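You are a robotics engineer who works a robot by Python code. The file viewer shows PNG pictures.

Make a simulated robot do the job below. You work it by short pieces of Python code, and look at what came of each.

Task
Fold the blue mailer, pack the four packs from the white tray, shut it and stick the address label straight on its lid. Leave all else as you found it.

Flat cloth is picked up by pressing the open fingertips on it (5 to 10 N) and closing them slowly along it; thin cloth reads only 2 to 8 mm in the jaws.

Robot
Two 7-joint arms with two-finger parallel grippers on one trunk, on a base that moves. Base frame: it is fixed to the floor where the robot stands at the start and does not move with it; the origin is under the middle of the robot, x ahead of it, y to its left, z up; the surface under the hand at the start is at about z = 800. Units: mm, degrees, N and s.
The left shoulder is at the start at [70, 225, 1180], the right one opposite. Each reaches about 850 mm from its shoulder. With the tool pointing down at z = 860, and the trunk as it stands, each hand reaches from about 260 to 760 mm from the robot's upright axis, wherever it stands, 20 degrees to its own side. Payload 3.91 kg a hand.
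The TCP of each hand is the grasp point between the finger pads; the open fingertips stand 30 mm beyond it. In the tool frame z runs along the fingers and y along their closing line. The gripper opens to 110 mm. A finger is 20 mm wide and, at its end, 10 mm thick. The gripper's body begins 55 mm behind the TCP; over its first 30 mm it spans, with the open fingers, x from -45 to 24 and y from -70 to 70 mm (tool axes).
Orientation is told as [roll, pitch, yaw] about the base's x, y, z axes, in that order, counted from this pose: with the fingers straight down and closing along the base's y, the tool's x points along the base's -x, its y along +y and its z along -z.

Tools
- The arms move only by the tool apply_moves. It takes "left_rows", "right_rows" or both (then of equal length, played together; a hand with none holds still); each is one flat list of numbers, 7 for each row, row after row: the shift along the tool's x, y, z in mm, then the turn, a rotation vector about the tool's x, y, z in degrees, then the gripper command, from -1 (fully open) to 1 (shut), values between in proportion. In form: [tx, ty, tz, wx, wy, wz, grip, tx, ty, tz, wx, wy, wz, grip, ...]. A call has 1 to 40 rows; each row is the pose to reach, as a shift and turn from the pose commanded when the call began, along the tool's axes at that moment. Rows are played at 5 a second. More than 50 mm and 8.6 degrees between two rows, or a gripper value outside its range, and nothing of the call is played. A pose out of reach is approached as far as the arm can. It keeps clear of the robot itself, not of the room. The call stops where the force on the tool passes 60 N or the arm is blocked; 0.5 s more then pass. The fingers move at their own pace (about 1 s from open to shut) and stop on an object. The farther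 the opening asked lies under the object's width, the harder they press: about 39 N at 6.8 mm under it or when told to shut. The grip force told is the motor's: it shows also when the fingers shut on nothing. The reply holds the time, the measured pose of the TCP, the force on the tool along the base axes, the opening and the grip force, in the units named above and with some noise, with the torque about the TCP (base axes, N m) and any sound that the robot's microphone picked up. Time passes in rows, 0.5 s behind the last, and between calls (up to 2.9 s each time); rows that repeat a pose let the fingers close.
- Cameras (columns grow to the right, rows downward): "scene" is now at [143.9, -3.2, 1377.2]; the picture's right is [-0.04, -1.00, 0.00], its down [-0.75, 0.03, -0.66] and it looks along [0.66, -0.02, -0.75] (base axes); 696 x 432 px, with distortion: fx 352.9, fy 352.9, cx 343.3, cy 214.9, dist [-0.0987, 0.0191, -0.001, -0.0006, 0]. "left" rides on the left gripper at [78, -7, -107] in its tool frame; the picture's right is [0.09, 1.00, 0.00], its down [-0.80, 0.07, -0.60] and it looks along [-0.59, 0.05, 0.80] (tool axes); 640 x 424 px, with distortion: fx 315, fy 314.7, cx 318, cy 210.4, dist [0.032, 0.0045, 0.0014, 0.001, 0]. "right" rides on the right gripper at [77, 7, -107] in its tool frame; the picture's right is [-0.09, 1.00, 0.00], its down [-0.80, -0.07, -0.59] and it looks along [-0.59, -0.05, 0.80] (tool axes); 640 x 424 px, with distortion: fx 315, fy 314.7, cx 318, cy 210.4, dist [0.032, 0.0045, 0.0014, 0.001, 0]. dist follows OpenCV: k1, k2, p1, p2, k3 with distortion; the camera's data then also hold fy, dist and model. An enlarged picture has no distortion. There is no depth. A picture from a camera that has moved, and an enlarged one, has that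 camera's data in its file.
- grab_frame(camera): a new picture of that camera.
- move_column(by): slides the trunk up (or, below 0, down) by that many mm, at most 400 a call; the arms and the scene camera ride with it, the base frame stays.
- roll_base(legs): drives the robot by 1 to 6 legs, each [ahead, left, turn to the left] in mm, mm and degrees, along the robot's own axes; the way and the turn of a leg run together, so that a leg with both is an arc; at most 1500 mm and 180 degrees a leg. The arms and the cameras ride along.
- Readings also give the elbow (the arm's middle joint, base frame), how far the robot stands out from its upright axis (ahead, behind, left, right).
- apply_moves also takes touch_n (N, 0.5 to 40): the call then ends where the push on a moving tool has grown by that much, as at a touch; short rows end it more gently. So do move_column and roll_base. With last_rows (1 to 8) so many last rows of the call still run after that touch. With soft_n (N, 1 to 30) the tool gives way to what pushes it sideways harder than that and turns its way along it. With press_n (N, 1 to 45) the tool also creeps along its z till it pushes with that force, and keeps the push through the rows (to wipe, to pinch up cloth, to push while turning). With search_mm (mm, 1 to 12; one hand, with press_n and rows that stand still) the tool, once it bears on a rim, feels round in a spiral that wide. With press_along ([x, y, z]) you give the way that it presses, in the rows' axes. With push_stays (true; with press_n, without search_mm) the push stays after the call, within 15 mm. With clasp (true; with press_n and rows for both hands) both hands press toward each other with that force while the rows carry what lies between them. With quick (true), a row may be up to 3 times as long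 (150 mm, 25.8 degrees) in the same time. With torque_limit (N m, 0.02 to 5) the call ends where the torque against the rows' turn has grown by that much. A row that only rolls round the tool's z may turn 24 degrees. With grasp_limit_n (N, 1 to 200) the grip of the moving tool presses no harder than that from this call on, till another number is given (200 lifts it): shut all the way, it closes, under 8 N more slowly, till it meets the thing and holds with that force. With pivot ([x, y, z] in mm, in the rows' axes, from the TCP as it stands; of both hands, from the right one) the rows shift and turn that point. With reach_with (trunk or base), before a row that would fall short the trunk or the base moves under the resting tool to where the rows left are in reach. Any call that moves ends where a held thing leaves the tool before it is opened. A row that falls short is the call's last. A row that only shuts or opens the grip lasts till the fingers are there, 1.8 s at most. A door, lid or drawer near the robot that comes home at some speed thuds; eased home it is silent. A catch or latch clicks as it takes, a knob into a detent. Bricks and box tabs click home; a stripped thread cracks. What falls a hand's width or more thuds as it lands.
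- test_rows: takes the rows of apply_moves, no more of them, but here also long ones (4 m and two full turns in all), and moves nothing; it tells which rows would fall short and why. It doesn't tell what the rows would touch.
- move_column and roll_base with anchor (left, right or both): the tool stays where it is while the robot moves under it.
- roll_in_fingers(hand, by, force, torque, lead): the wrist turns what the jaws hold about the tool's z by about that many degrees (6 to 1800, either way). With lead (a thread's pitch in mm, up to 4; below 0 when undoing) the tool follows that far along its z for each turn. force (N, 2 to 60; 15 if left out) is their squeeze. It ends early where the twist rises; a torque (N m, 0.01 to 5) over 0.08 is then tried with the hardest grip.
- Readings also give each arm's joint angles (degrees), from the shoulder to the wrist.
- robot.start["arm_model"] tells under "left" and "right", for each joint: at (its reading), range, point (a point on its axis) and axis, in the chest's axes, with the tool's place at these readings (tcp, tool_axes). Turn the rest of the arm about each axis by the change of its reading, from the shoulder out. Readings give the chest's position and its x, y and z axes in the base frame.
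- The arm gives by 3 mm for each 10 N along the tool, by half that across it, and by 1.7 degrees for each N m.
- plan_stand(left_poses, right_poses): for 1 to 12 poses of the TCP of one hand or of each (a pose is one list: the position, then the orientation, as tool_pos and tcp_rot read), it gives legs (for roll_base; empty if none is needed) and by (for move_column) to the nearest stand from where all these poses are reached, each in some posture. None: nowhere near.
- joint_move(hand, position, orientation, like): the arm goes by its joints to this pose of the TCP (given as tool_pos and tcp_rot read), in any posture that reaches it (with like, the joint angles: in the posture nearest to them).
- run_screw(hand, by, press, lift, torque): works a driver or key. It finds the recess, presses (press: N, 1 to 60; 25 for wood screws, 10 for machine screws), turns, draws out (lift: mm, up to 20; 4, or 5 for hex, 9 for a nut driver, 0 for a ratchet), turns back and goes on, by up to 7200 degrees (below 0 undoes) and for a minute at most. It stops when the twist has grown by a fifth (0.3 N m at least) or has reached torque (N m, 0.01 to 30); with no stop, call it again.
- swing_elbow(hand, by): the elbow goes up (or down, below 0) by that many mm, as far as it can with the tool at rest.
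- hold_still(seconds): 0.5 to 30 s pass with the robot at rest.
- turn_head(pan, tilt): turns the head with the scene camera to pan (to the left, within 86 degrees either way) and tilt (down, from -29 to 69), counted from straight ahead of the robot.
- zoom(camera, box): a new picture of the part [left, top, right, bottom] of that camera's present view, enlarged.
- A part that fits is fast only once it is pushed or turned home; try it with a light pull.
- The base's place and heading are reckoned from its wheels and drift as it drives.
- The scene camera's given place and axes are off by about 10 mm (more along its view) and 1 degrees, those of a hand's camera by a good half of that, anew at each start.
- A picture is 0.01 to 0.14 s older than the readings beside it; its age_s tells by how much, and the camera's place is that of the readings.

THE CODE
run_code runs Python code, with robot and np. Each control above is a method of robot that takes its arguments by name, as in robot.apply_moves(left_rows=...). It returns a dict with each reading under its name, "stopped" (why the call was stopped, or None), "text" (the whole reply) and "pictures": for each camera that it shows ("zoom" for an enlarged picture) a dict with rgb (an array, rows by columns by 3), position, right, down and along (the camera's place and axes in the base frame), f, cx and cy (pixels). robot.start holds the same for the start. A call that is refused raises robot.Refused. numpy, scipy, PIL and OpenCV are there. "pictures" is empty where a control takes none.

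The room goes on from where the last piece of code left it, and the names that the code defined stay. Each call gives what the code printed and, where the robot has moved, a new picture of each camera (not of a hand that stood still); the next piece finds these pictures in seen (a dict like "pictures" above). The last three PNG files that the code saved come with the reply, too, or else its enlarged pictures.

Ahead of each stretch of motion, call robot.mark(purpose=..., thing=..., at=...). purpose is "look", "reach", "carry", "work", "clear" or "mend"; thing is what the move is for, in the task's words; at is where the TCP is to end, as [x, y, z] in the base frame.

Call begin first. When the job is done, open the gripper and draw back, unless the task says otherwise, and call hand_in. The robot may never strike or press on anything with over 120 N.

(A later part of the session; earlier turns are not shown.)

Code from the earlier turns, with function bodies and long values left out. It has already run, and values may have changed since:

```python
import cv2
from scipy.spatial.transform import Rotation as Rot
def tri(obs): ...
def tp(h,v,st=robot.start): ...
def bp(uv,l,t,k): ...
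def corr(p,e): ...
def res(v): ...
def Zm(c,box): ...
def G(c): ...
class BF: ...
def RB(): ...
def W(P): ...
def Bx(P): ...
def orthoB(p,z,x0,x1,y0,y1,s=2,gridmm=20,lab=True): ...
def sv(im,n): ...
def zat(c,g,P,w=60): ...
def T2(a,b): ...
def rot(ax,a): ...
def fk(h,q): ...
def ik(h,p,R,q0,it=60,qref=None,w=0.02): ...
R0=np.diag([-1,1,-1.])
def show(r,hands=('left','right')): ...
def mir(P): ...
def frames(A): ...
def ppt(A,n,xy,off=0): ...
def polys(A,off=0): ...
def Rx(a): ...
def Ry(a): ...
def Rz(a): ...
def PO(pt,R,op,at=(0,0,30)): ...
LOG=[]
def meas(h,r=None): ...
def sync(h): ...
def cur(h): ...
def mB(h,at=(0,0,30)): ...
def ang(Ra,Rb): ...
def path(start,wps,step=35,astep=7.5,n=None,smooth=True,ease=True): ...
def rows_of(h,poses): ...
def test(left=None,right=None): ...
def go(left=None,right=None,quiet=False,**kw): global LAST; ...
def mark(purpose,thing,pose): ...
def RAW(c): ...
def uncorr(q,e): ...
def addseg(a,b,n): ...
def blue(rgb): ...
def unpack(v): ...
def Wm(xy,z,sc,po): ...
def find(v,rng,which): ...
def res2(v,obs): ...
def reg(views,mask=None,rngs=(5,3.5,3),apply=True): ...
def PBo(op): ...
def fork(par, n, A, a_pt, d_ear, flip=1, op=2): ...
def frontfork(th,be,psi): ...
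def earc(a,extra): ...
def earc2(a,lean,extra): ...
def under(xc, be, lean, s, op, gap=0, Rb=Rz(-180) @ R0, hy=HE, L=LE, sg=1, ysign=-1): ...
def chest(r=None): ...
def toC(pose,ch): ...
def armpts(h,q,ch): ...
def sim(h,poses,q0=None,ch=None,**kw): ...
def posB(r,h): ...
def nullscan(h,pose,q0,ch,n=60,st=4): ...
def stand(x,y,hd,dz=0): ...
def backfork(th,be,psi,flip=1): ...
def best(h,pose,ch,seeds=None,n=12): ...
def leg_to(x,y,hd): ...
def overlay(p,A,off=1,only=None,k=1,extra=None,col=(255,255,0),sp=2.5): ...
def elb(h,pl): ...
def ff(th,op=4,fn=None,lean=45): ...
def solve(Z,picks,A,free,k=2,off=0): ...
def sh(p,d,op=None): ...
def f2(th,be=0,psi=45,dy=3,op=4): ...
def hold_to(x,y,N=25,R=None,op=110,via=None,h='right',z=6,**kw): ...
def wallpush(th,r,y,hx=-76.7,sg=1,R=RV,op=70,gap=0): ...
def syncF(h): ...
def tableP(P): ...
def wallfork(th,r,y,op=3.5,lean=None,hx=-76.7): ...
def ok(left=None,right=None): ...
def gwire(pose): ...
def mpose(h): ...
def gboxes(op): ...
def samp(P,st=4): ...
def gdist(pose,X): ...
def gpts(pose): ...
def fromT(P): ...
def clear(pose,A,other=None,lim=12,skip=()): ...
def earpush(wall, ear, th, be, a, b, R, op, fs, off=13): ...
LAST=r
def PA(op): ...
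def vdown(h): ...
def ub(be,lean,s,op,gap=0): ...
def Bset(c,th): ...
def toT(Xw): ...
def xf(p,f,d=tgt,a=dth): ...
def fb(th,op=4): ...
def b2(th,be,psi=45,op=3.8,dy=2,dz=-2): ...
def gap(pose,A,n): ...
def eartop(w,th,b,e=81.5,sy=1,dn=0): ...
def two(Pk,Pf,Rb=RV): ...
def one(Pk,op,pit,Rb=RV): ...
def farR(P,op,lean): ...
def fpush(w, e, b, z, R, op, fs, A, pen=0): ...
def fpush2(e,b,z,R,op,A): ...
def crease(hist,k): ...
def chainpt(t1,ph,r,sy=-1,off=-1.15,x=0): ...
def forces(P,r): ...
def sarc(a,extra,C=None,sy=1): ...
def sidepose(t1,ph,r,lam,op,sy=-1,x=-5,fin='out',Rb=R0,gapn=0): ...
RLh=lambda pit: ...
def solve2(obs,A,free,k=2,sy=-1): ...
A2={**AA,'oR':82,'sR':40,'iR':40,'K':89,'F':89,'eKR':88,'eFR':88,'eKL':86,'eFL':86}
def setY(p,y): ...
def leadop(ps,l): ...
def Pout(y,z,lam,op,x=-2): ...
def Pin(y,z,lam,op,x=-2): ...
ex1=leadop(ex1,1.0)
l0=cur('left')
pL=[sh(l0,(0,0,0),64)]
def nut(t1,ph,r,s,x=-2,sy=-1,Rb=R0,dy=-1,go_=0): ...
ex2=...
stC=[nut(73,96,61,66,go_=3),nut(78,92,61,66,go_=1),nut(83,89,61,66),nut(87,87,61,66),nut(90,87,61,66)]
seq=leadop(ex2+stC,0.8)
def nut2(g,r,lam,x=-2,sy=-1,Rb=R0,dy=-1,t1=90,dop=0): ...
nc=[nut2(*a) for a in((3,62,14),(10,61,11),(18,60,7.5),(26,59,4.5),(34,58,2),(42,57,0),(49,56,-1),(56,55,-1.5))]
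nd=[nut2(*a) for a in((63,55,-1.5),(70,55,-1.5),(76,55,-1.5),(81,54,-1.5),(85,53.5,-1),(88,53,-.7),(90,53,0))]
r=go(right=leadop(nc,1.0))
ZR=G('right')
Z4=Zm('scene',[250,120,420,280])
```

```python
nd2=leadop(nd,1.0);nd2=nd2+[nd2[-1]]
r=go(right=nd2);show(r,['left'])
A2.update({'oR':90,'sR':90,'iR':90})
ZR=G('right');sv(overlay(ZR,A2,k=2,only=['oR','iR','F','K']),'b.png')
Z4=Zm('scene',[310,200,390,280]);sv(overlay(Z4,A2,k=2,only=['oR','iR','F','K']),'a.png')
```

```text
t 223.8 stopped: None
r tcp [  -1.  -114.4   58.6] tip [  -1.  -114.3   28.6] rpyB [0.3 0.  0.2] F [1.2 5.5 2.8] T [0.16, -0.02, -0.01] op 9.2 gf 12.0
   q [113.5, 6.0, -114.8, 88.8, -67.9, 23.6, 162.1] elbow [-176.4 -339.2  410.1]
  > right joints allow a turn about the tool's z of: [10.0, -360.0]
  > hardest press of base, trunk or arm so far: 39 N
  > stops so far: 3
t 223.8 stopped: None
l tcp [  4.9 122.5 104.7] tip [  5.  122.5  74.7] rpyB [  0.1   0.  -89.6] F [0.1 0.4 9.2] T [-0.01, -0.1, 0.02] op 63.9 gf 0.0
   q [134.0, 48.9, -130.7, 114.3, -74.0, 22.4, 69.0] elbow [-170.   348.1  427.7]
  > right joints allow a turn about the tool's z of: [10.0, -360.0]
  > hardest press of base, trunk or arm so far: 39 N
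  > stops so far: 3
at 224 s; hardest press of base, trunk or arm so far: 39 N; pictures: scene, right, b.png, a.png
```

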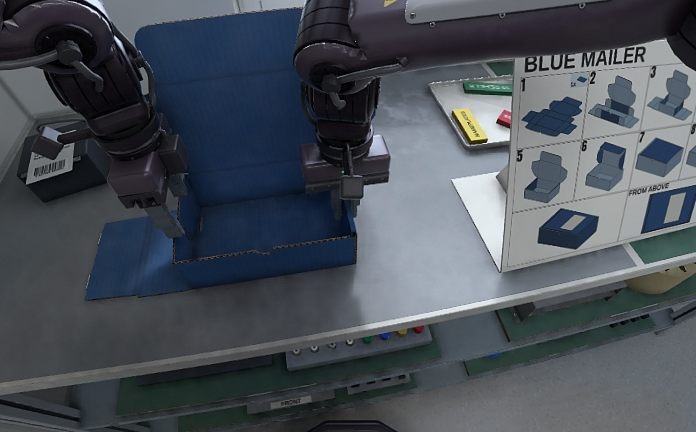

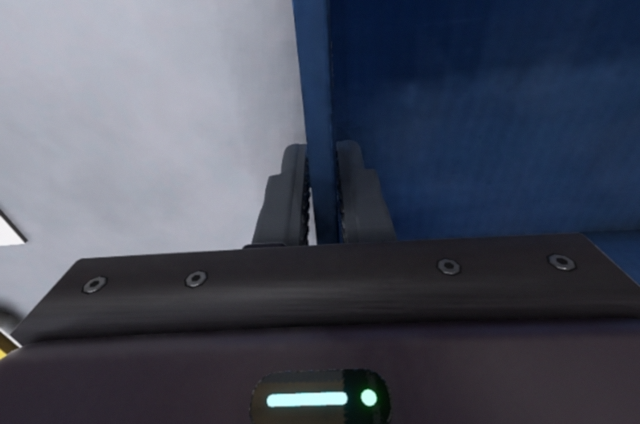

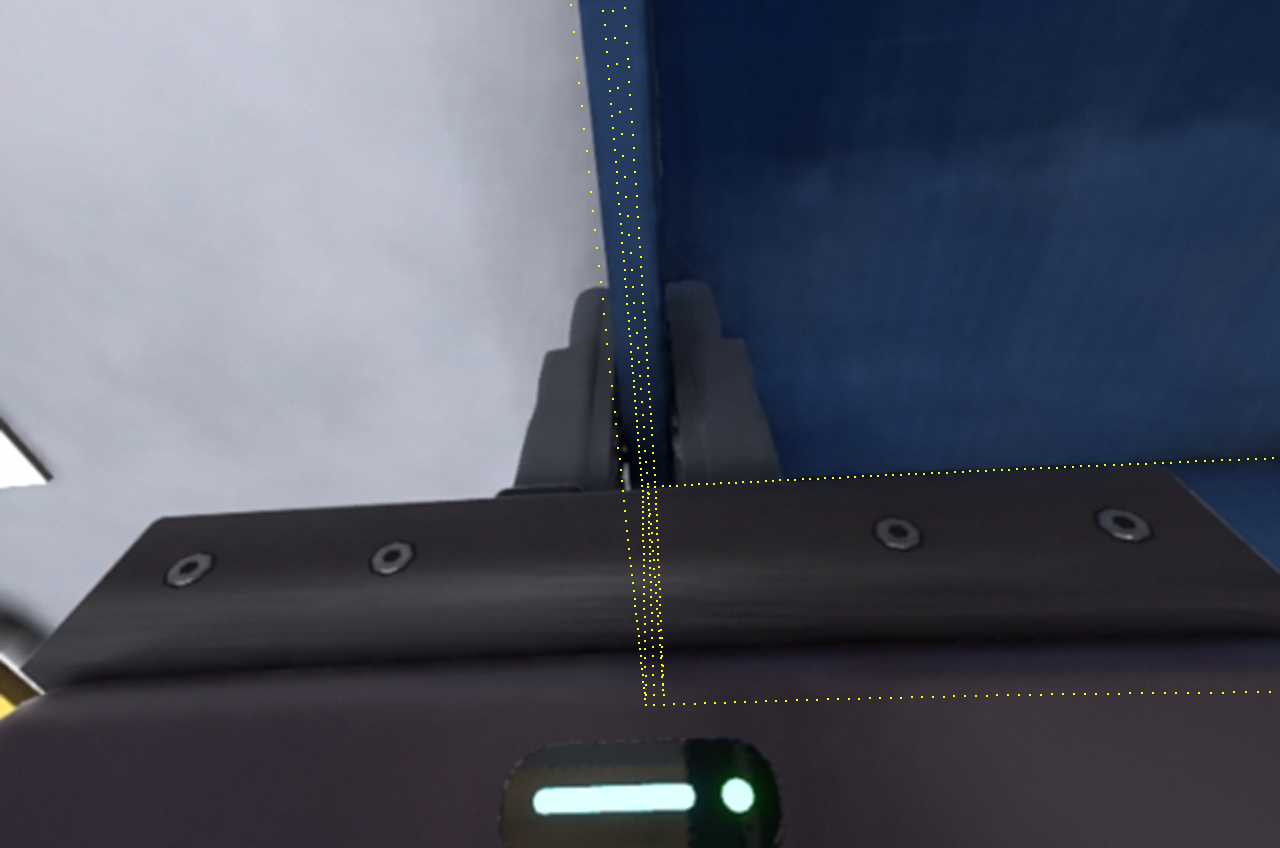

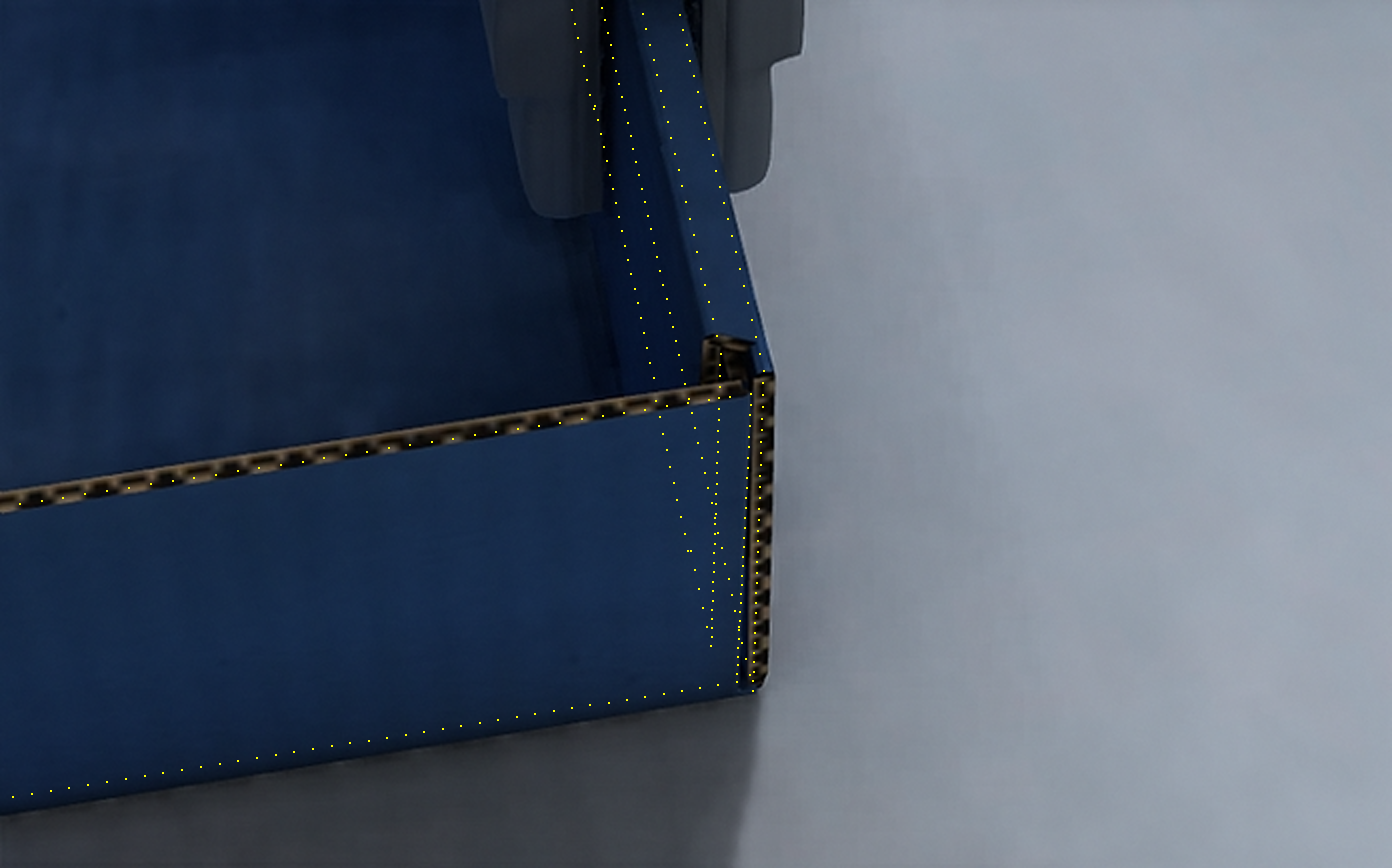

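```python
def gam(p,g=0.5,n=1,box=None,cam=None):
    im=p['rgb'].astype(float)/255;im=(im/max(np.percentile(im,70),.1)*.6).clip(0,1)**g;q=dict(p);q['rgb']=(im*255).astype(np.uint8);return q
def Zavg(c,box,n=4):
    L=[Zm(c,box) for _ in range(n)];q=dict(L[0]);q['rgb']=np.mean([l['rgb'] for l in L],0).astype(np.uint8);return q
Z4=Zavg('scene',[300,185,380,255]);g=gam(Z4,.6)
sv(cv2.resize(g['rgb'],None,fx=2,fy=2,interpolation=cv2.INTER_CUBIC),'a.png')
slot=[np.array([[a,-111.6,2.3],[b,-111.6,2.3],[b,-116.6,2.3],[a,-116.6,2.3]]) for a,b in((26,55),(-56,-26))]
sv(overlay(g,A2,k=2,only=['iR'],extra=slot),'b.png')
Z6=Zavg('right',[250,0,420,150]);g=gam(Z6,.6);sv(overlay(g,A2,k=2,only=['iR'],extra=slot),'c.png')
print(LAST['text'][-300:])
```

```text
robot x, y, heading: [80.3, -47.0, -26.4]
stands out: [525.0, 265.0, 522.0, 304.0]
chest position: [81.9, -48.6, 1095.5]
chest axes: [[0.8947, -0.4466, -0.003], [0.4466, 0.8947, -0.0015], [0.0033, 0.0, 1.0]]
head pan, tilt: [0.0, 52.1]
hardest press of base, trunk or arm so far: 39 N
stops so far: 3
at 224 s; hardest press of base, trunk or arm so far: 39 N; pictures: a.png, b.png, c.png
```

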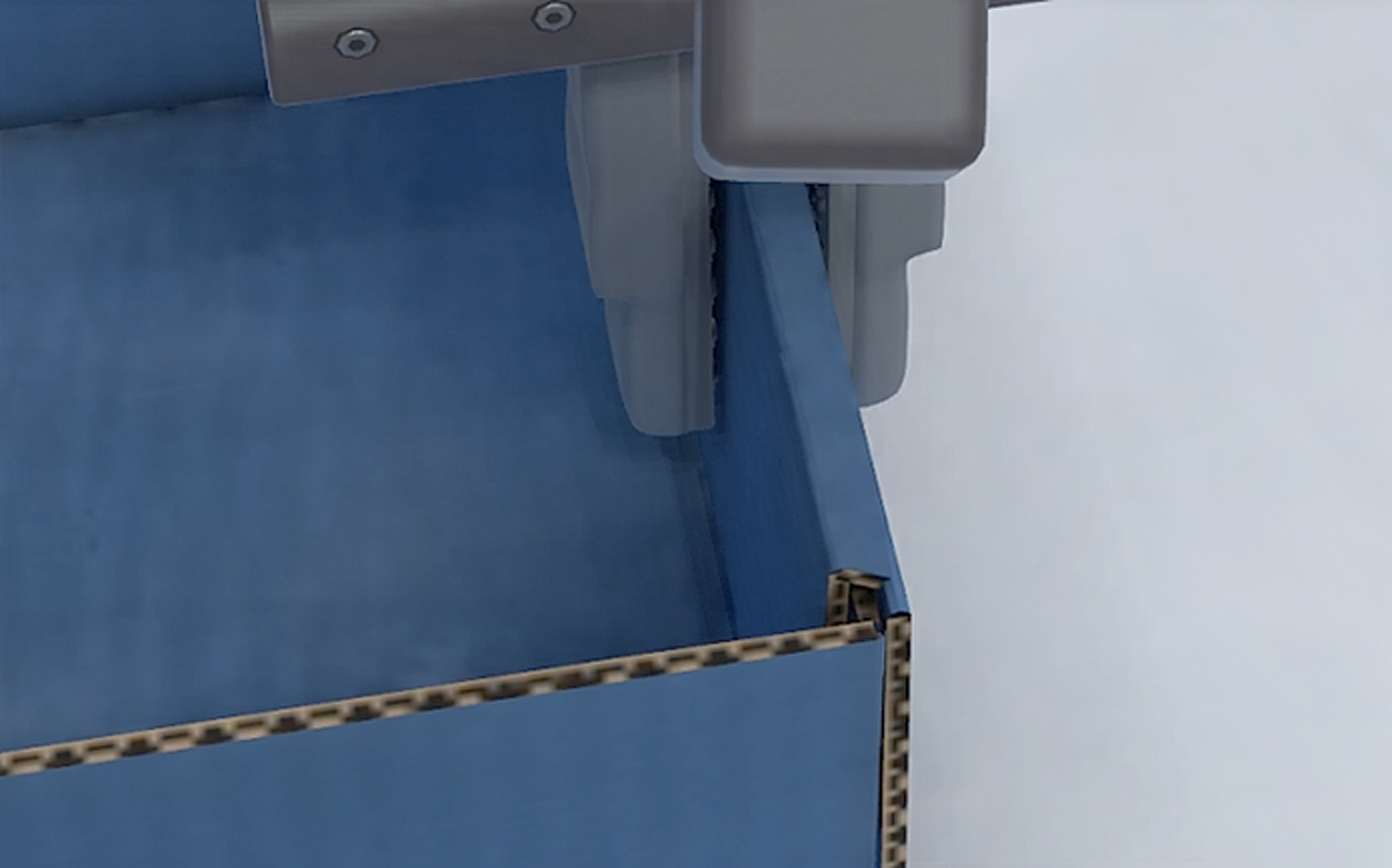

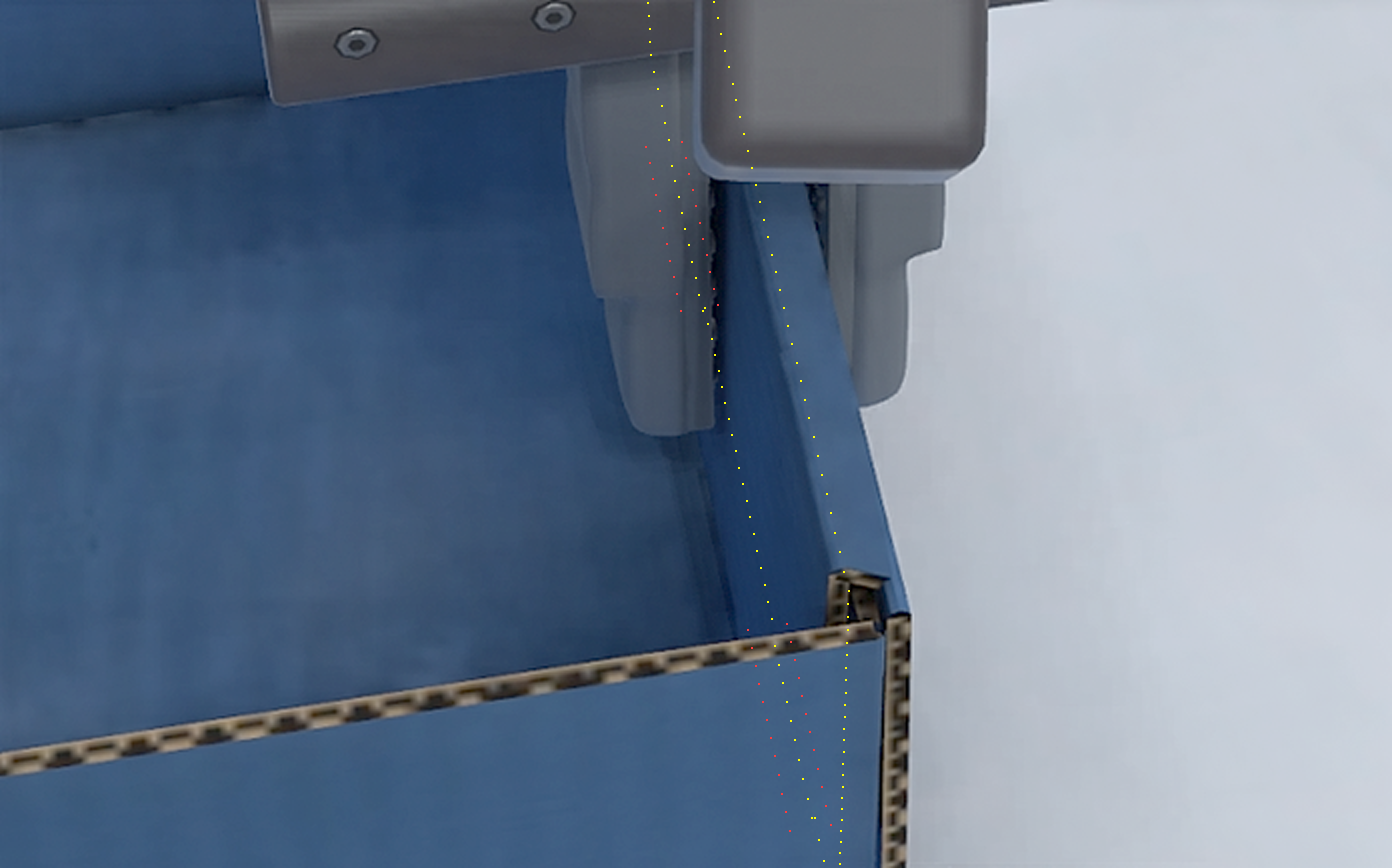

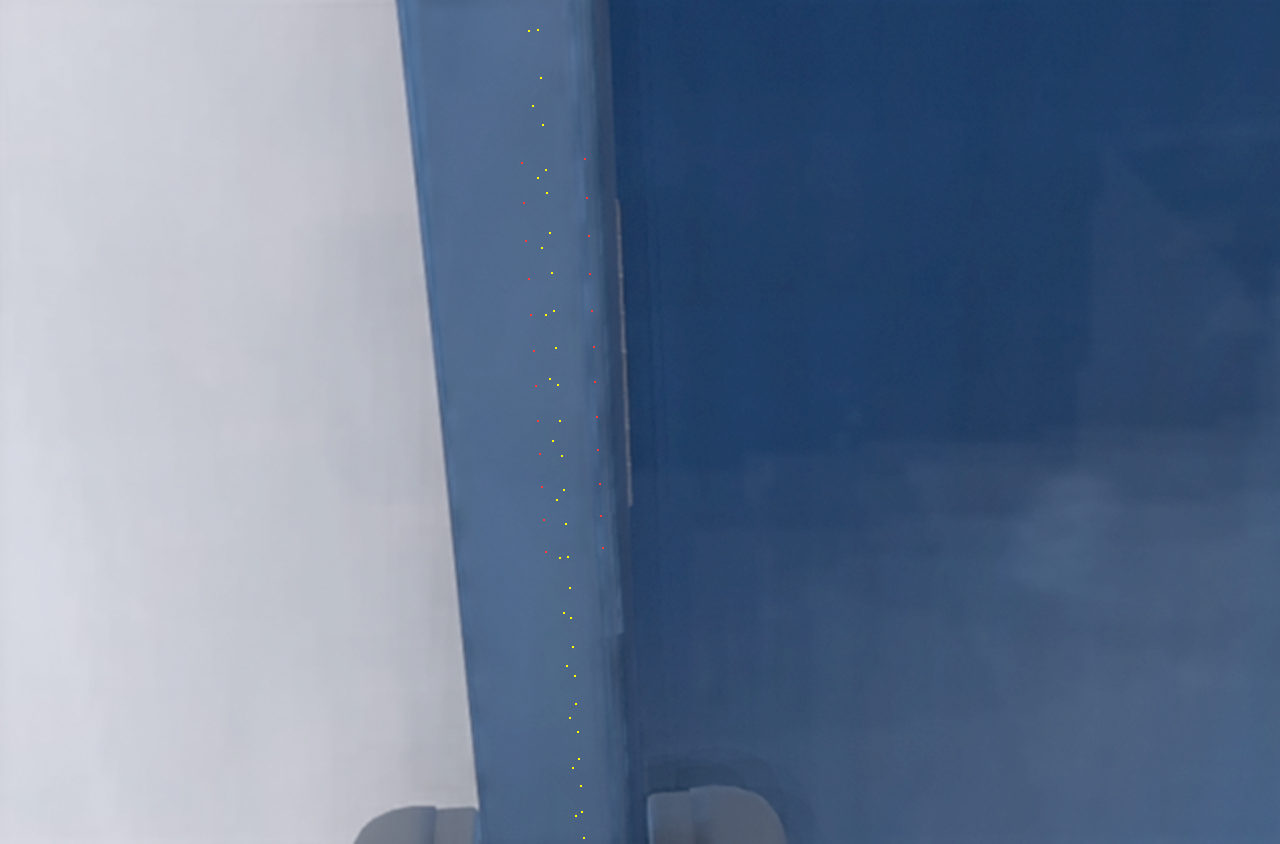

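```python
c=cur('right')
r=go(right=[sh(c,(0,.5,.8),6),sh(c,(0,1,1.5),3),sh(c,(0,1,1.5),0),sh(c,(0,1,1.5),0)]);show(r,['left'])
Z4=Zavg('scene',[300,185,380,255],3);g=gam(Z4,.6)
sv(overlay(g,A2,k=2,only=['iR'],extra=slot),'b.png')
Z6=Zavg('right',[250,0,420,150],3);g=gam(Z6,.6);sv(overlay(g,A2,k=2,only=['iR'],extra=slot),'c.png')
```

```text
t 225.8 stopped: None
r tcp [  -1.8 -116.6   57.5] tip [  -1.9 -116.7   27.5] rpyB [-0.1  0.2  0.3] F [ 0.9  1.6 -0.7] T [-0.06, -0.06, -0.04] op 8.3 gf 26.8
   q [113.4, 5.6, -114.9, 88.6, -68.3, 23.8, 162.0] elbow [-172.2 -337.8  405.2]
  > right joints allow a turn about the tool's z of: [10.0, -360.0]
  > hardest press of base, trunk or arm so far: 39 N
  > stops so far: 3
t 225.8 stopped: None
l tcp [  5.  121.7 104.7] tip [  5.  121.8  74.7] rpyB [ -0.    0.1 -89.6] F [-1.1 -0.  12. ] T [0.02, -0.17, 0.04] op 63.9 gf 0.1
   q [133.9, 48.7, -130.7, 114.1, -74.0, 22.5, 69.0] elbow [-168.   346.4  430.6]
  > right joints allow a turn about the tool's z of: [10.0, -360.0]
  > hardest press of base, trunk or arm so far: 39 N
  > stops so far: 3
at 226 s; hardest press of base, trunk or arm so far: 39 N; pictures: scene, right, b.png, c.png
```

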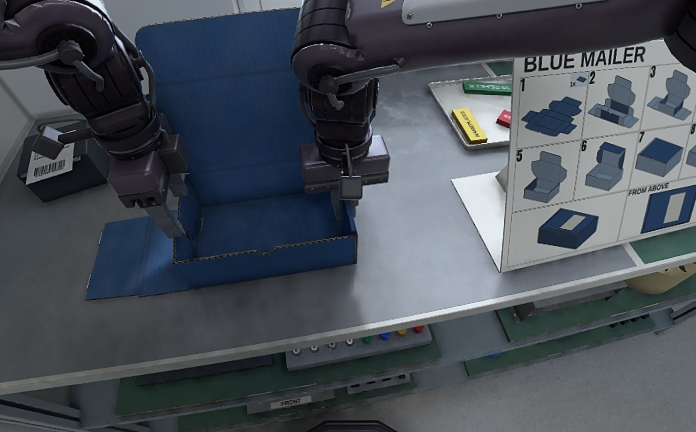

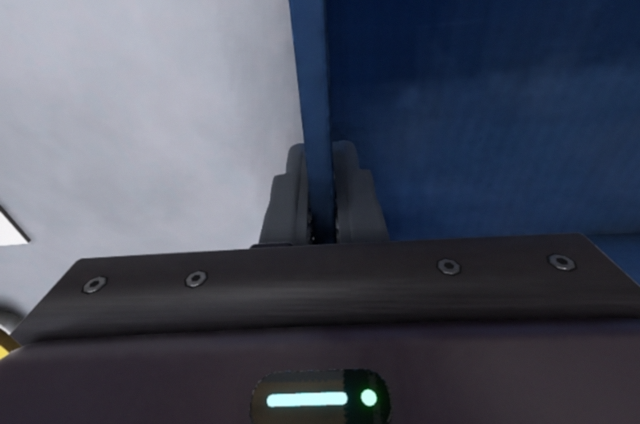

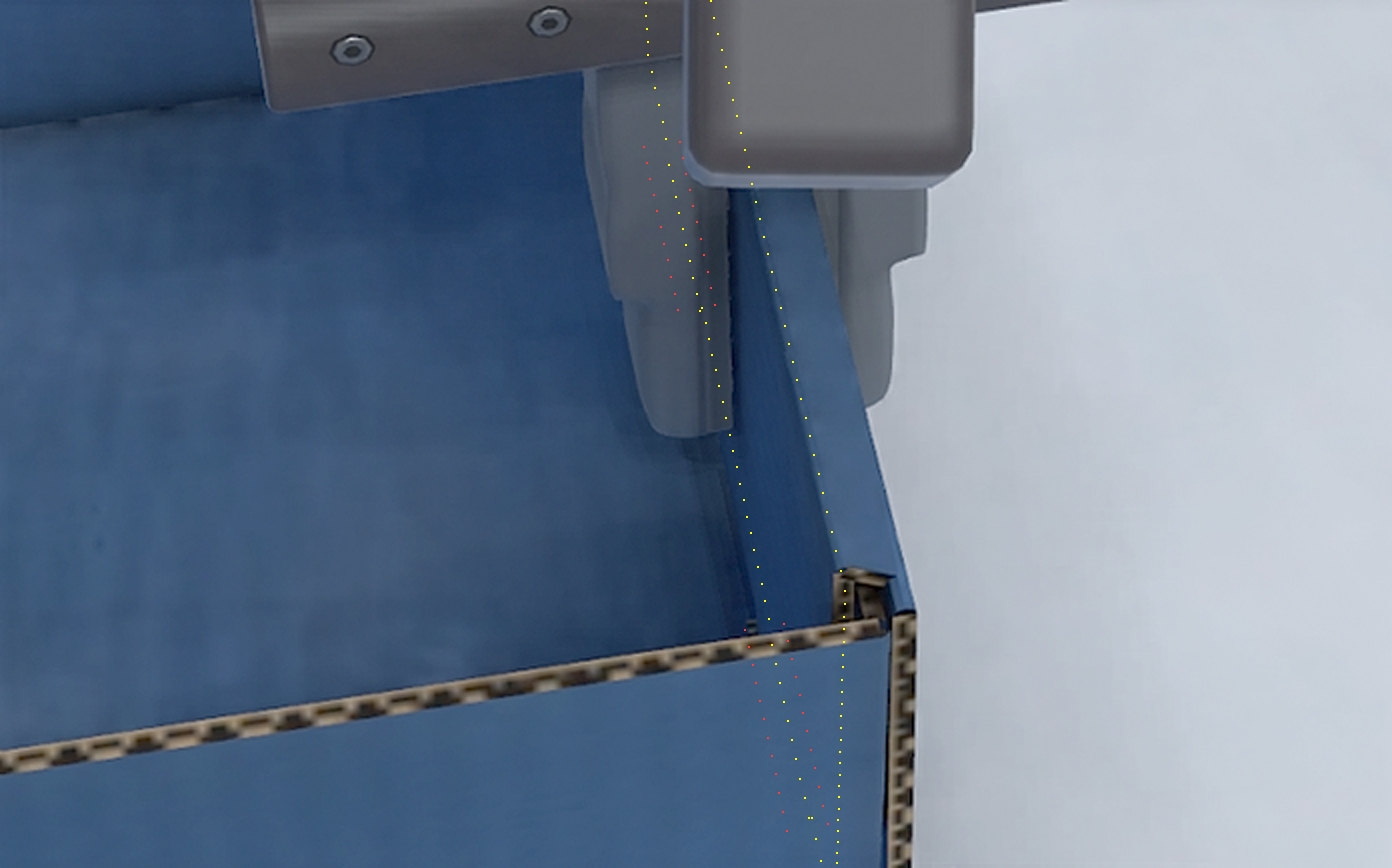

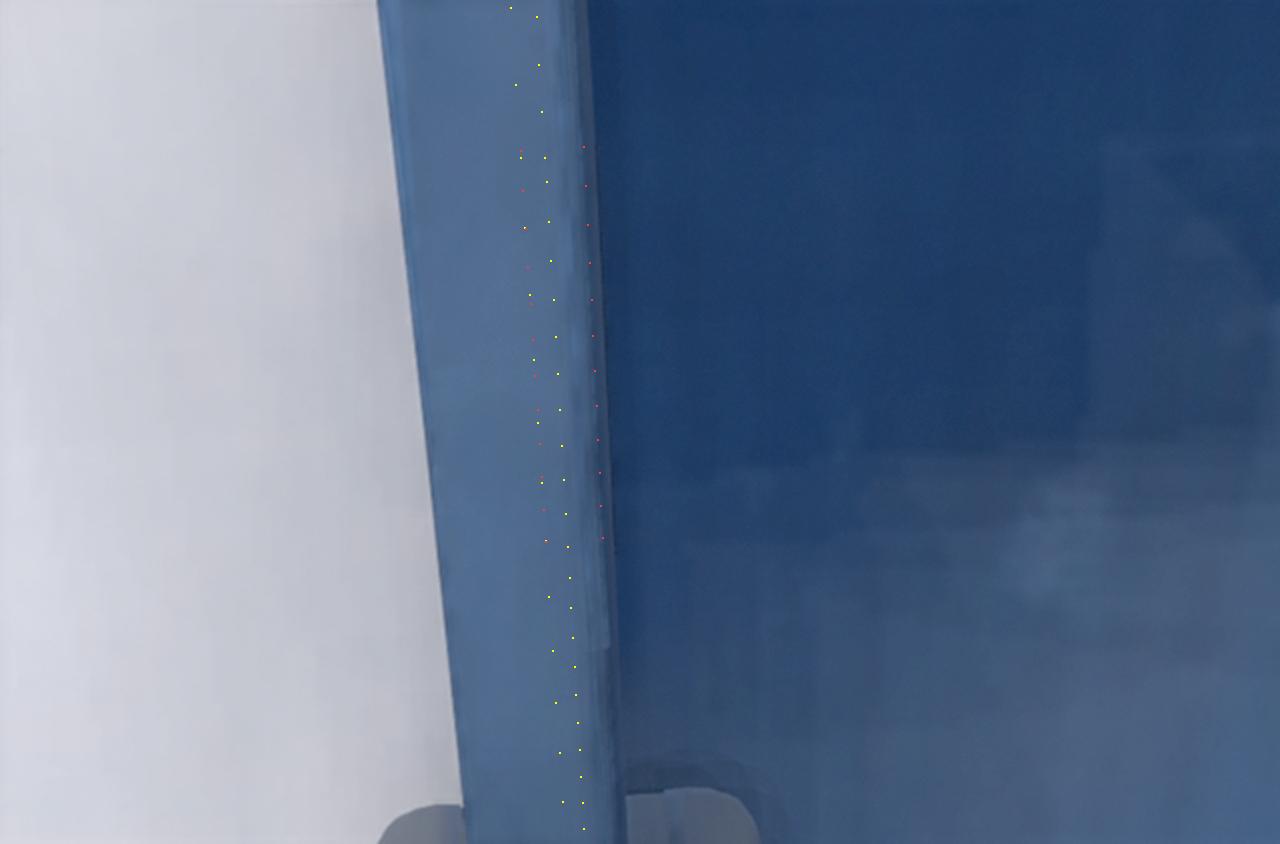

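```python
c=cur('right')
r=go(right=[sh(c,(0,0,-z),0) for z in(1,2.5,4.5,6.5,8.5,10.5,12,13)],grasp_limit_n=12);show(r,['left'])
Z4=Zavg('scene',[300,185,380,255],3);g=gam(Z4,.6)
sv(overlay(g,A2,k=2,only=['iR'],extra=slot),'b.png')
```

```text
t 227.5 stopped: None
r tcp [  -1.8 -116.7   57.1] tip [  -1.9 -116.8   27.1] rpyB [-0.1  0.2  0.1] F [-2.4 -3.5 25.7] T [-0.08, 0.15, 0.03] op 8.3 gf 27.5
   q [112.9, 5.4, -114.9, 87.9, -68.4, 23.7, 161.6] elbow [-171.2 -338.   405.1]
  > right joints allow a turn about the tool's z of: [10.0, -360.0]
  > hardest press of base, trunk or arm so far: 39 N
  > stops so far: 3
t 227.5 stopped: None
l tcp [  4.7 122.6 104.6] tip [  4.7 122.7  74.6] rpyB [  0.1   0.2 -89.7] F [ 2.   1.5 10.9] T [0.07, -0.14, 0.01] op 63.4 gf 0.1
   q [133.6, 48.5, -130.8, 113.6, -73.9, 22.5, 68.8] elbow [-171.6  346.4  429.1]
  > right joints allow a turn about the tool's z of: [10.0, -360.0]
  > hardest press of base, trunk or arm so far: 39 N
  > stops so far: 3
at 228 s; hardest press of base, trunk or arm so far: 39 N; pictures: scene, b.png
```

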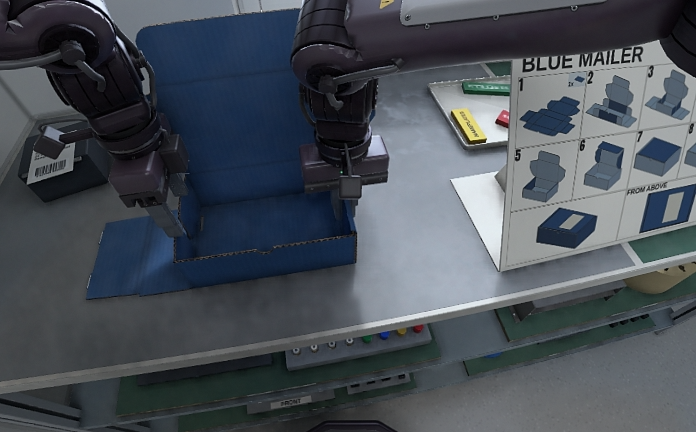

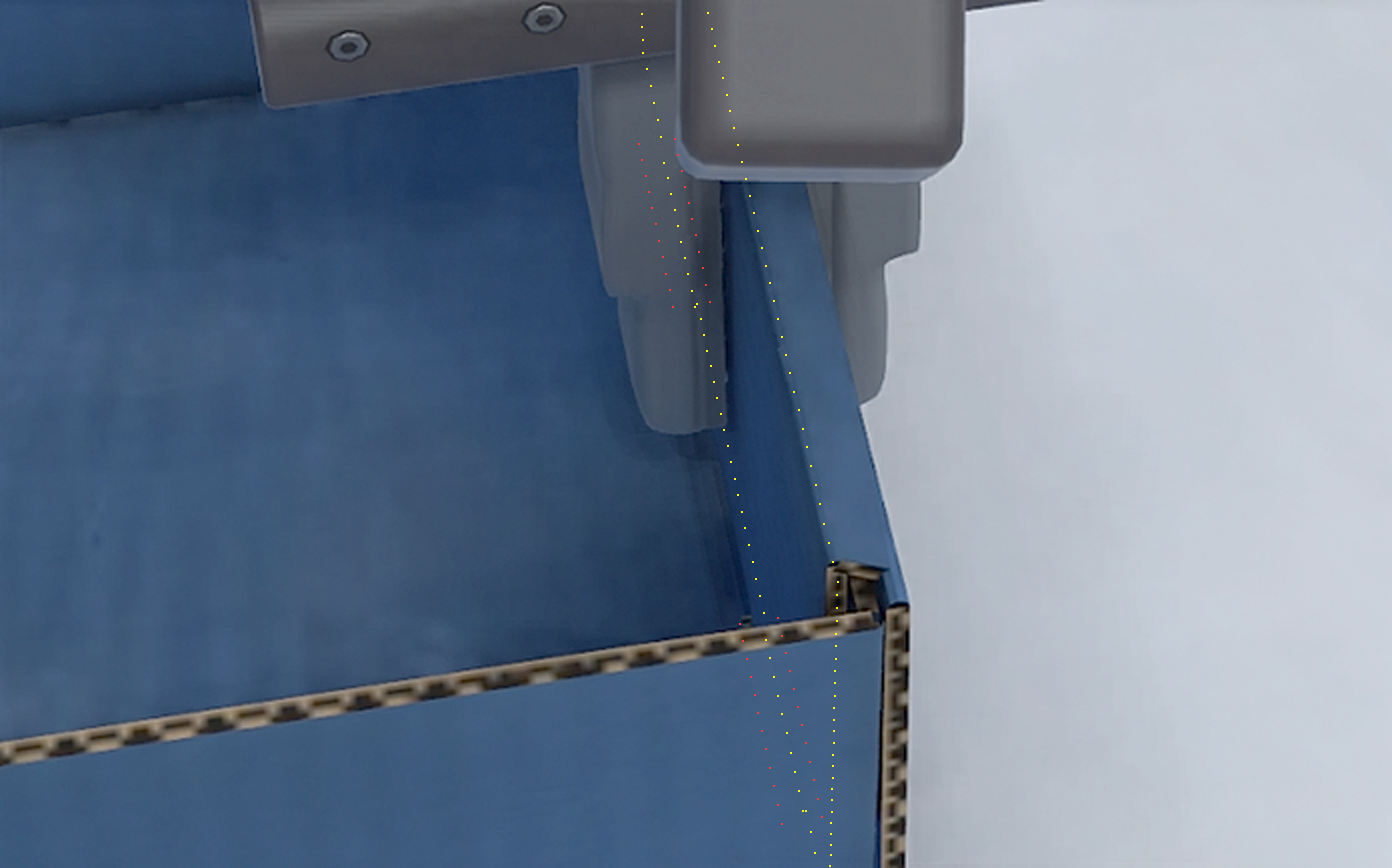

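```python
print(LAST['text'][:900])
c=cur('right')
r=go(right=[sh(c,(0,0,-z),0) for z in(1.5,3,4.5,6,7)]);show(r,['left'])
Z4=Zavg('scene',[300,185,380,255],3);g=gam(Z4,.6)
sv(overlay(g,A2,k=2,only=['iR'],extra=slot),'b.png')
```

```text
time: 227.5
left_tool_pos: [585.6, -22.4, 905.3]
left_tcp_rot: [0.1, 0.2, -106.0]
left_force: [2.3, 0.9, 10.9]
left_wrist_torque: [0.03, -0.15, 0.01]
left_opening: 63.4
left_grip_force: 0.1
left_joint angles: [133.6, 48.5, -130.8, 113.6, -73.9, 22.5, 68.8]
left_elbow: [479.5, 242.0, 1229.8]
right_tool_pos: [512.0, -250.2, 857.8]
right_tcp_rot: [-0.1, 0.2, -16.3]
right_force: [-3.3, -2.7, 25.7]
right_wrist_torque: [-0.03, 0.17, 0.03]
right_opening: 8.3
right_grip_force: 27.5
right_joint angles: [112.9, 5.4, -114.9, 87.9, -68.4, 23.7, 161.6]
right_elbow: [287.2, -414.8, 1205.8]
right joints allow a turn about the tool's z of: [10.0, -360.0]
trunk travel left (down, up): [-590.0, 350.0]
robot x, y, heading: [80.2, -47.1, -26.5]
stands out: [524.0, 265.0, 520.0, 303.0]
chest position: [78.4, -49.2, 1095.0]
chest axes: [[0.8944, -0.4472, -0.0006], [0.4472, 0.8944, -0.0004], [0.0007, 0.0001, 1
t 229.1 stopped: None
r tcp [  -0.5 -114.9   43. ] tip [  -0.6 -114.9   13. ] rpyB [-0.1  0.3  0. ] F [ 1.2 -1.5 10.1] T [-0.06, 0.01, 0.0] op 9.0 gf 11.2
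   q [111.5, 5.2, -115.5, 87.6, -67.6, 22.4, 161.8] elbow [-170.6 -338.   398. ]
  > right joints allow a turn about the tool's z of: [10.0, -360.0]
  > hardest press of base, trunk or arm so far: 39 N
  > stops so far: 3
t 229.1 stopped: None
l tcp [  5.  122.3 104.6] tip [  5.  122.4  74.6] rpyB [ -0.    0.1 -89.6] F [-1.4  0.  10.5] T [0.05, -0.15, 0.03] op 63.8 gf 0.1
   q [133.8, 48.7, -130.7, 113.9, -74.0, 22.6, 68.9] elbow [-171.6  348.6  431.9]
  > right joints allow a turn about the tool's z of: [10.0, -360.0]
  > hardest press of base, trunk or arm so far: 39 N
  > stops so far: 3
at 229 s; hardest press of base, trunk or arm so far: 39 N; pictures: scene, right, b.png
```

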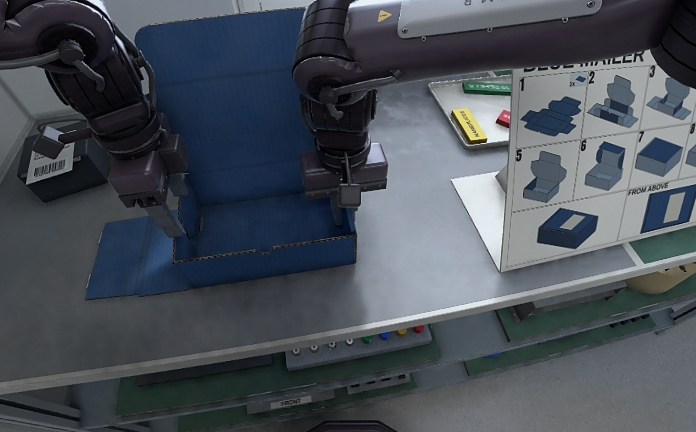

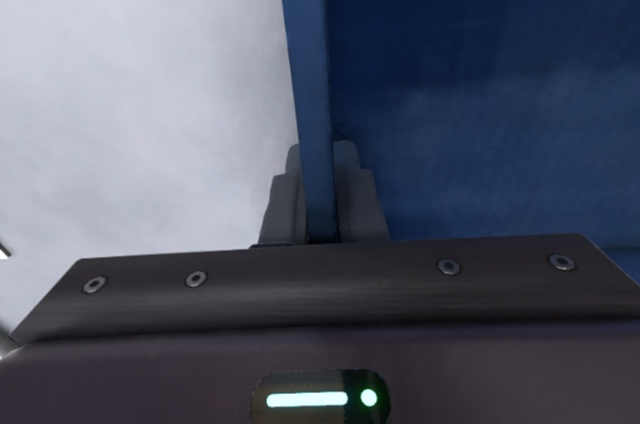

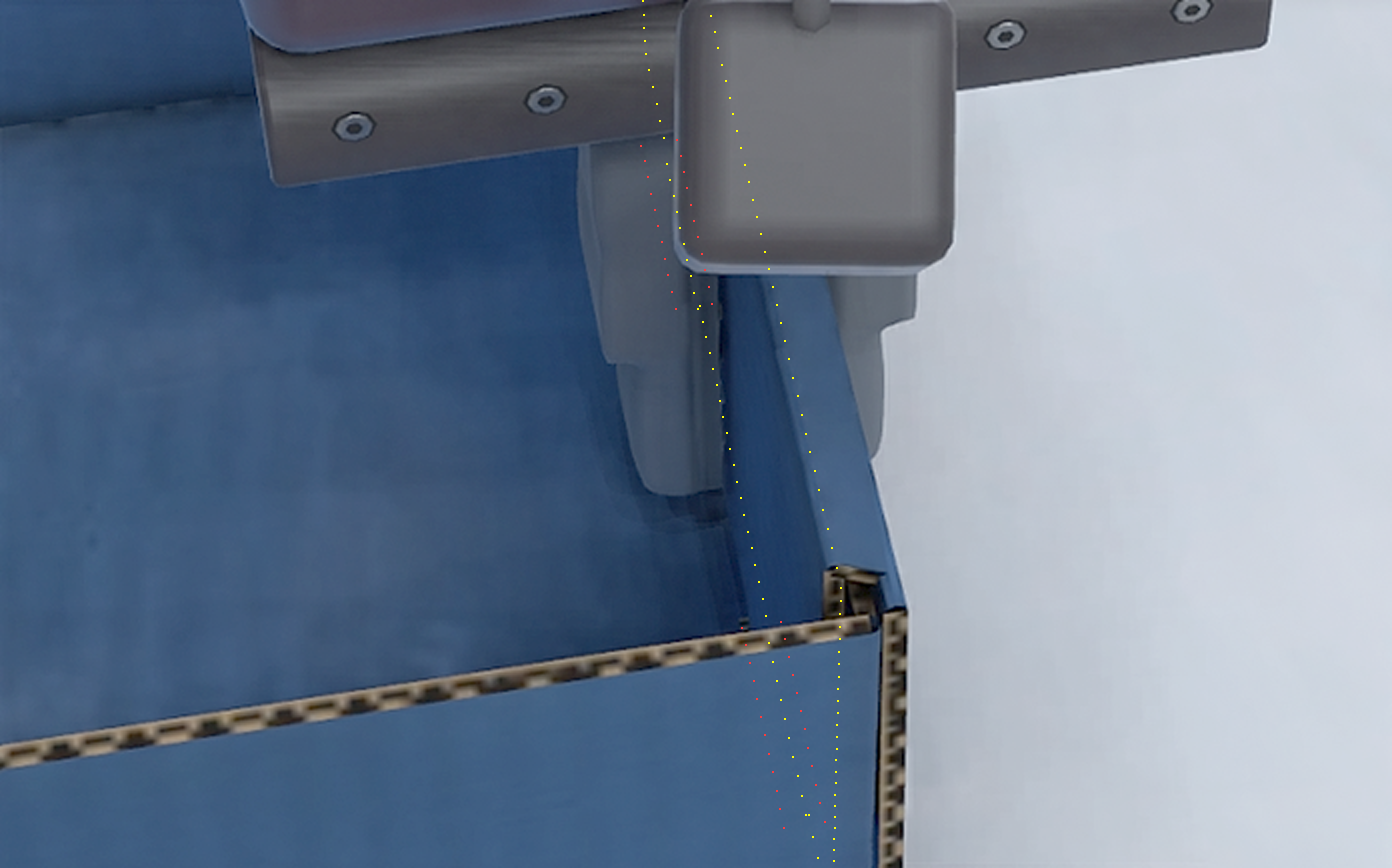

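```python
print([ (r_['time'],[l for l in r_['text'].split('\n') if 'click' in l or 'sound' in l or 'heard' in l]) for r_ in LOG[-8:]])
c=cur('right')
r=go(right=[sh(c,(0,0,0),0)]*3,grasp_limit_n=200)
r=go(right=[sh(c,(0,0,-z),0) for z in(3,6,9,12,14.5,17)]);show(r,['left'])
Z4=Zavg('scene',[300,185,380,255],3);g=gam(Z4,.6)
sv(overlay(g,A2,k=2,only=['iR'],extra=slot),'b.png')
```

```text
[(214.4, []), (217.1, []), (220.0, []), (222.1, []), (223.8, []), (225.8, []), (227.5, []), (229.1, [])]
t 229.8 stopped: None
r tcp [  -0.5 -115.    43. ] tip [  -0.6 -115.    13. ] rpyB [-0.1  0.2 -0.1] F [ 1.1 -3.3 10.4] T [-0.02, 0.06, 0.03] op 8.3 gf 39.2
   q [111.5, 5.1, -115.5, 87.7, -67.6, 22.3, 162.0] elbow [-170.6 -338.   398. ]
  > right joints allow a turn about the tool's z of: [10.0, -360.0]
  > hardest press of base, trunk or arm so far: 39 N
  > stops so far: 3
t 231.4 stopped: None
r tcp [   0.1 -115.9   39.5] tip [   0.4 -115.9    9.5] rpyB [ 0.  -0.4  0. ] F [-2.6 -2.3 41.4] T [-0.12, 0.03, 0.03] op 8.8 gf 39.1
   q [110.7, 5.1, -115.6, 87.3, -67.3, 21.4, 161.7] elbow [-169.2 -339.7  394.5]
  > right joints allow a turn about the tool's z of: [10.0, -350.0]
  > hardest press of base, trunk or arm so far: 39 N
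  > stops so far: 3
t 231.4 stopped: None
l tcp [  4.8 122.4 104.6] tip [  4.9 122.5  74.6] rpyB [  0.2   0.1 -89.7] F [3.4 1.1 9.5] T [0.02, -0.11, -0.02] op 63.5 gf 0.0
   q [133.5, 48.4, -130.8, 113.4, -73.7, 22.5, 68.7] elbow [-166.9  348.7  433.9]
  > right joints allow a turn about the tool's z of: [10.0, -350.0]
  > hardest press of base, trunk or arm so far: 39 N
  > stops so far: 3
at 231 s; hardest press of base, trunk or arm so far: 39 N; pictures: scene, right, b.png
```

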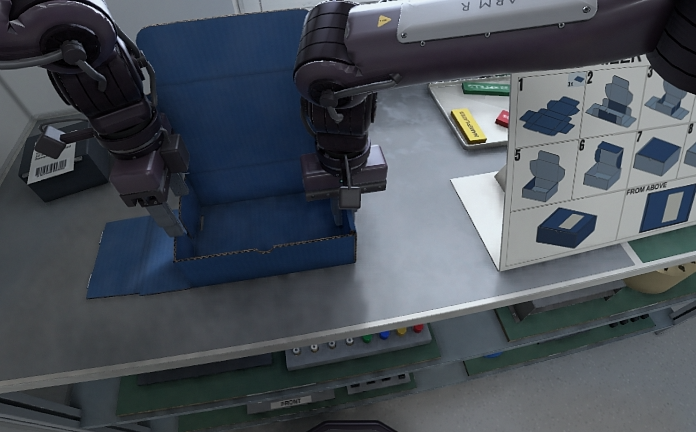

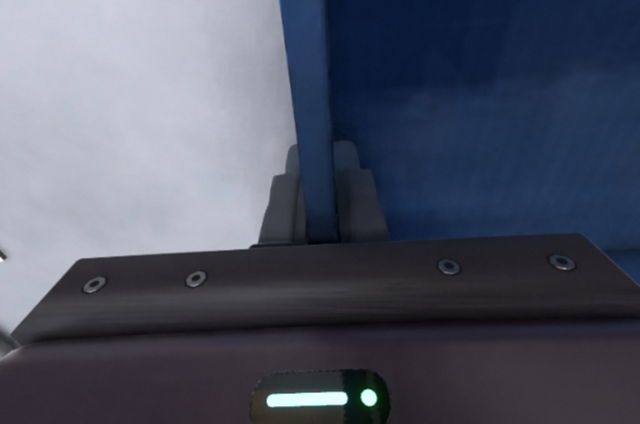

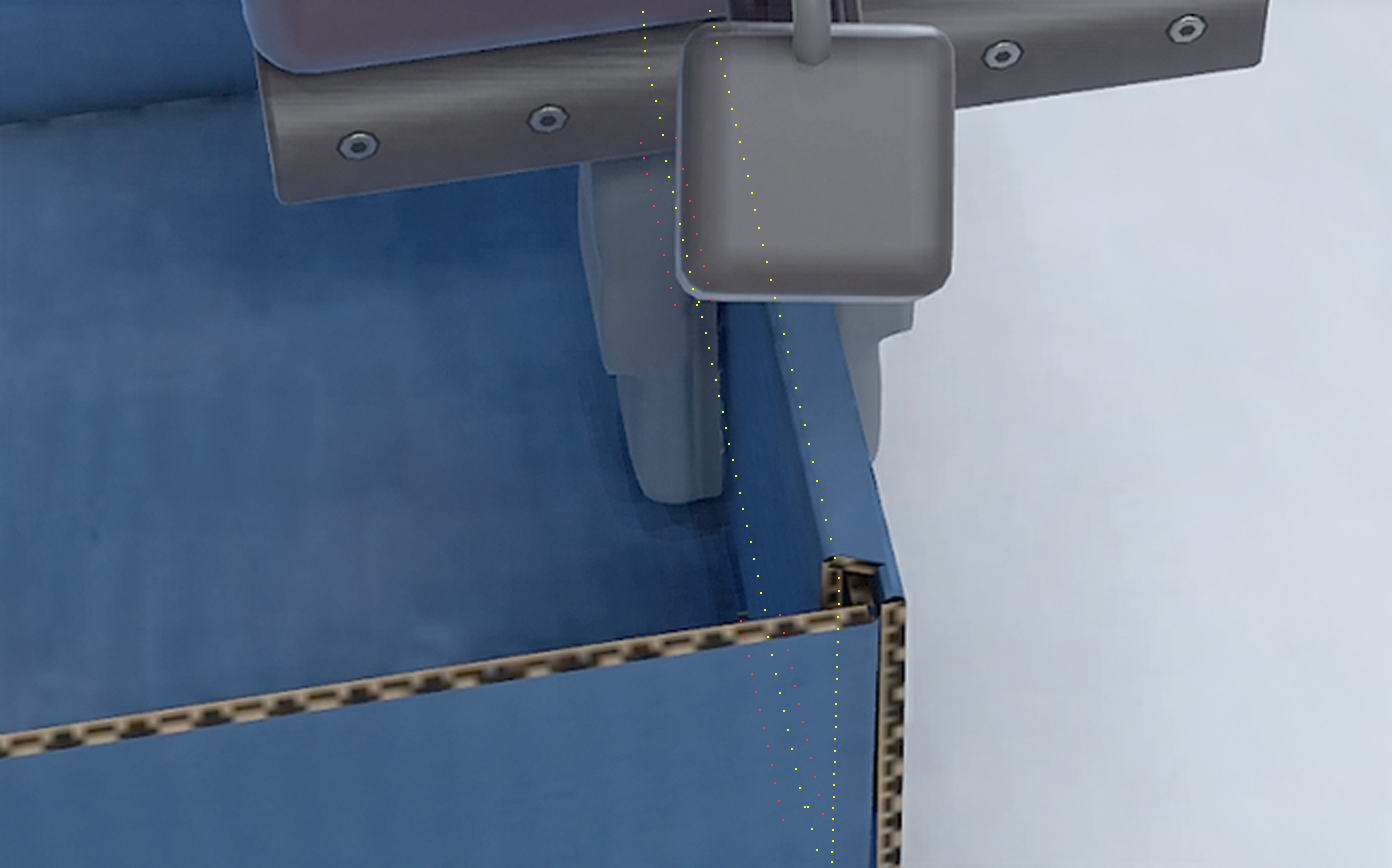

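```python
m=mpose('right');print(m[0],cur('right')[0])
def palm(p,ztip,op,x=6,y=-116.3): return PO((x,y,ztip),Ry(-p)@R0,op)
for p in(20,23,26):
    ps=palm(p,12,9);e=ps[0]+ps[1]@[24,0,-55];print(p,e.round(1),clear(ps,{**A2},other=mpose('left'),lim=10))
tp=path(cur('right'),[palm(0,14,9.5),palm(23,16,9.5),palm(23,8,6)],step=10)
test(right=tp);o=elb('right',tp)
```

```text
[   0.1 -115.9   39.5] [  -2.  -117.1   20.9]
20 [ -45.6 -116.3   83.7] base/f-:6 eFR/f-:-0 eKR/f-:-0 oR/f-:-1 sR/f-:-1 iR/f+:1 table:8
23 [ -49.3 -116.3   80.9] base/f-:6 eFR/f-:-0 eKR/f-:-0 oR/f-:-1 sR/f-:-1 iR/body:0 table:8
26 [ -52.8 -116.3   77.9] base/f-:5 eFR/f-:-0 eKR/f-:-0 oR/body:-3 sR/body:-2 iR/body:-2 table:7
test: every row is in reach
right err 0.1 0.0 elbow min [-182.6 -377.3  375.6] max [-169.3 -331.9  405.1] 
  qmin [ 106.8    4.2 -116.7   84.4  -67.3  -10.9  159.8] qmax [ 112.9   13.2 -109.7  105.3  -62.1   22.8  171.1]
at 231 s; hardest press of base, trunk or arm so far: 39 N; pictures: scene
```

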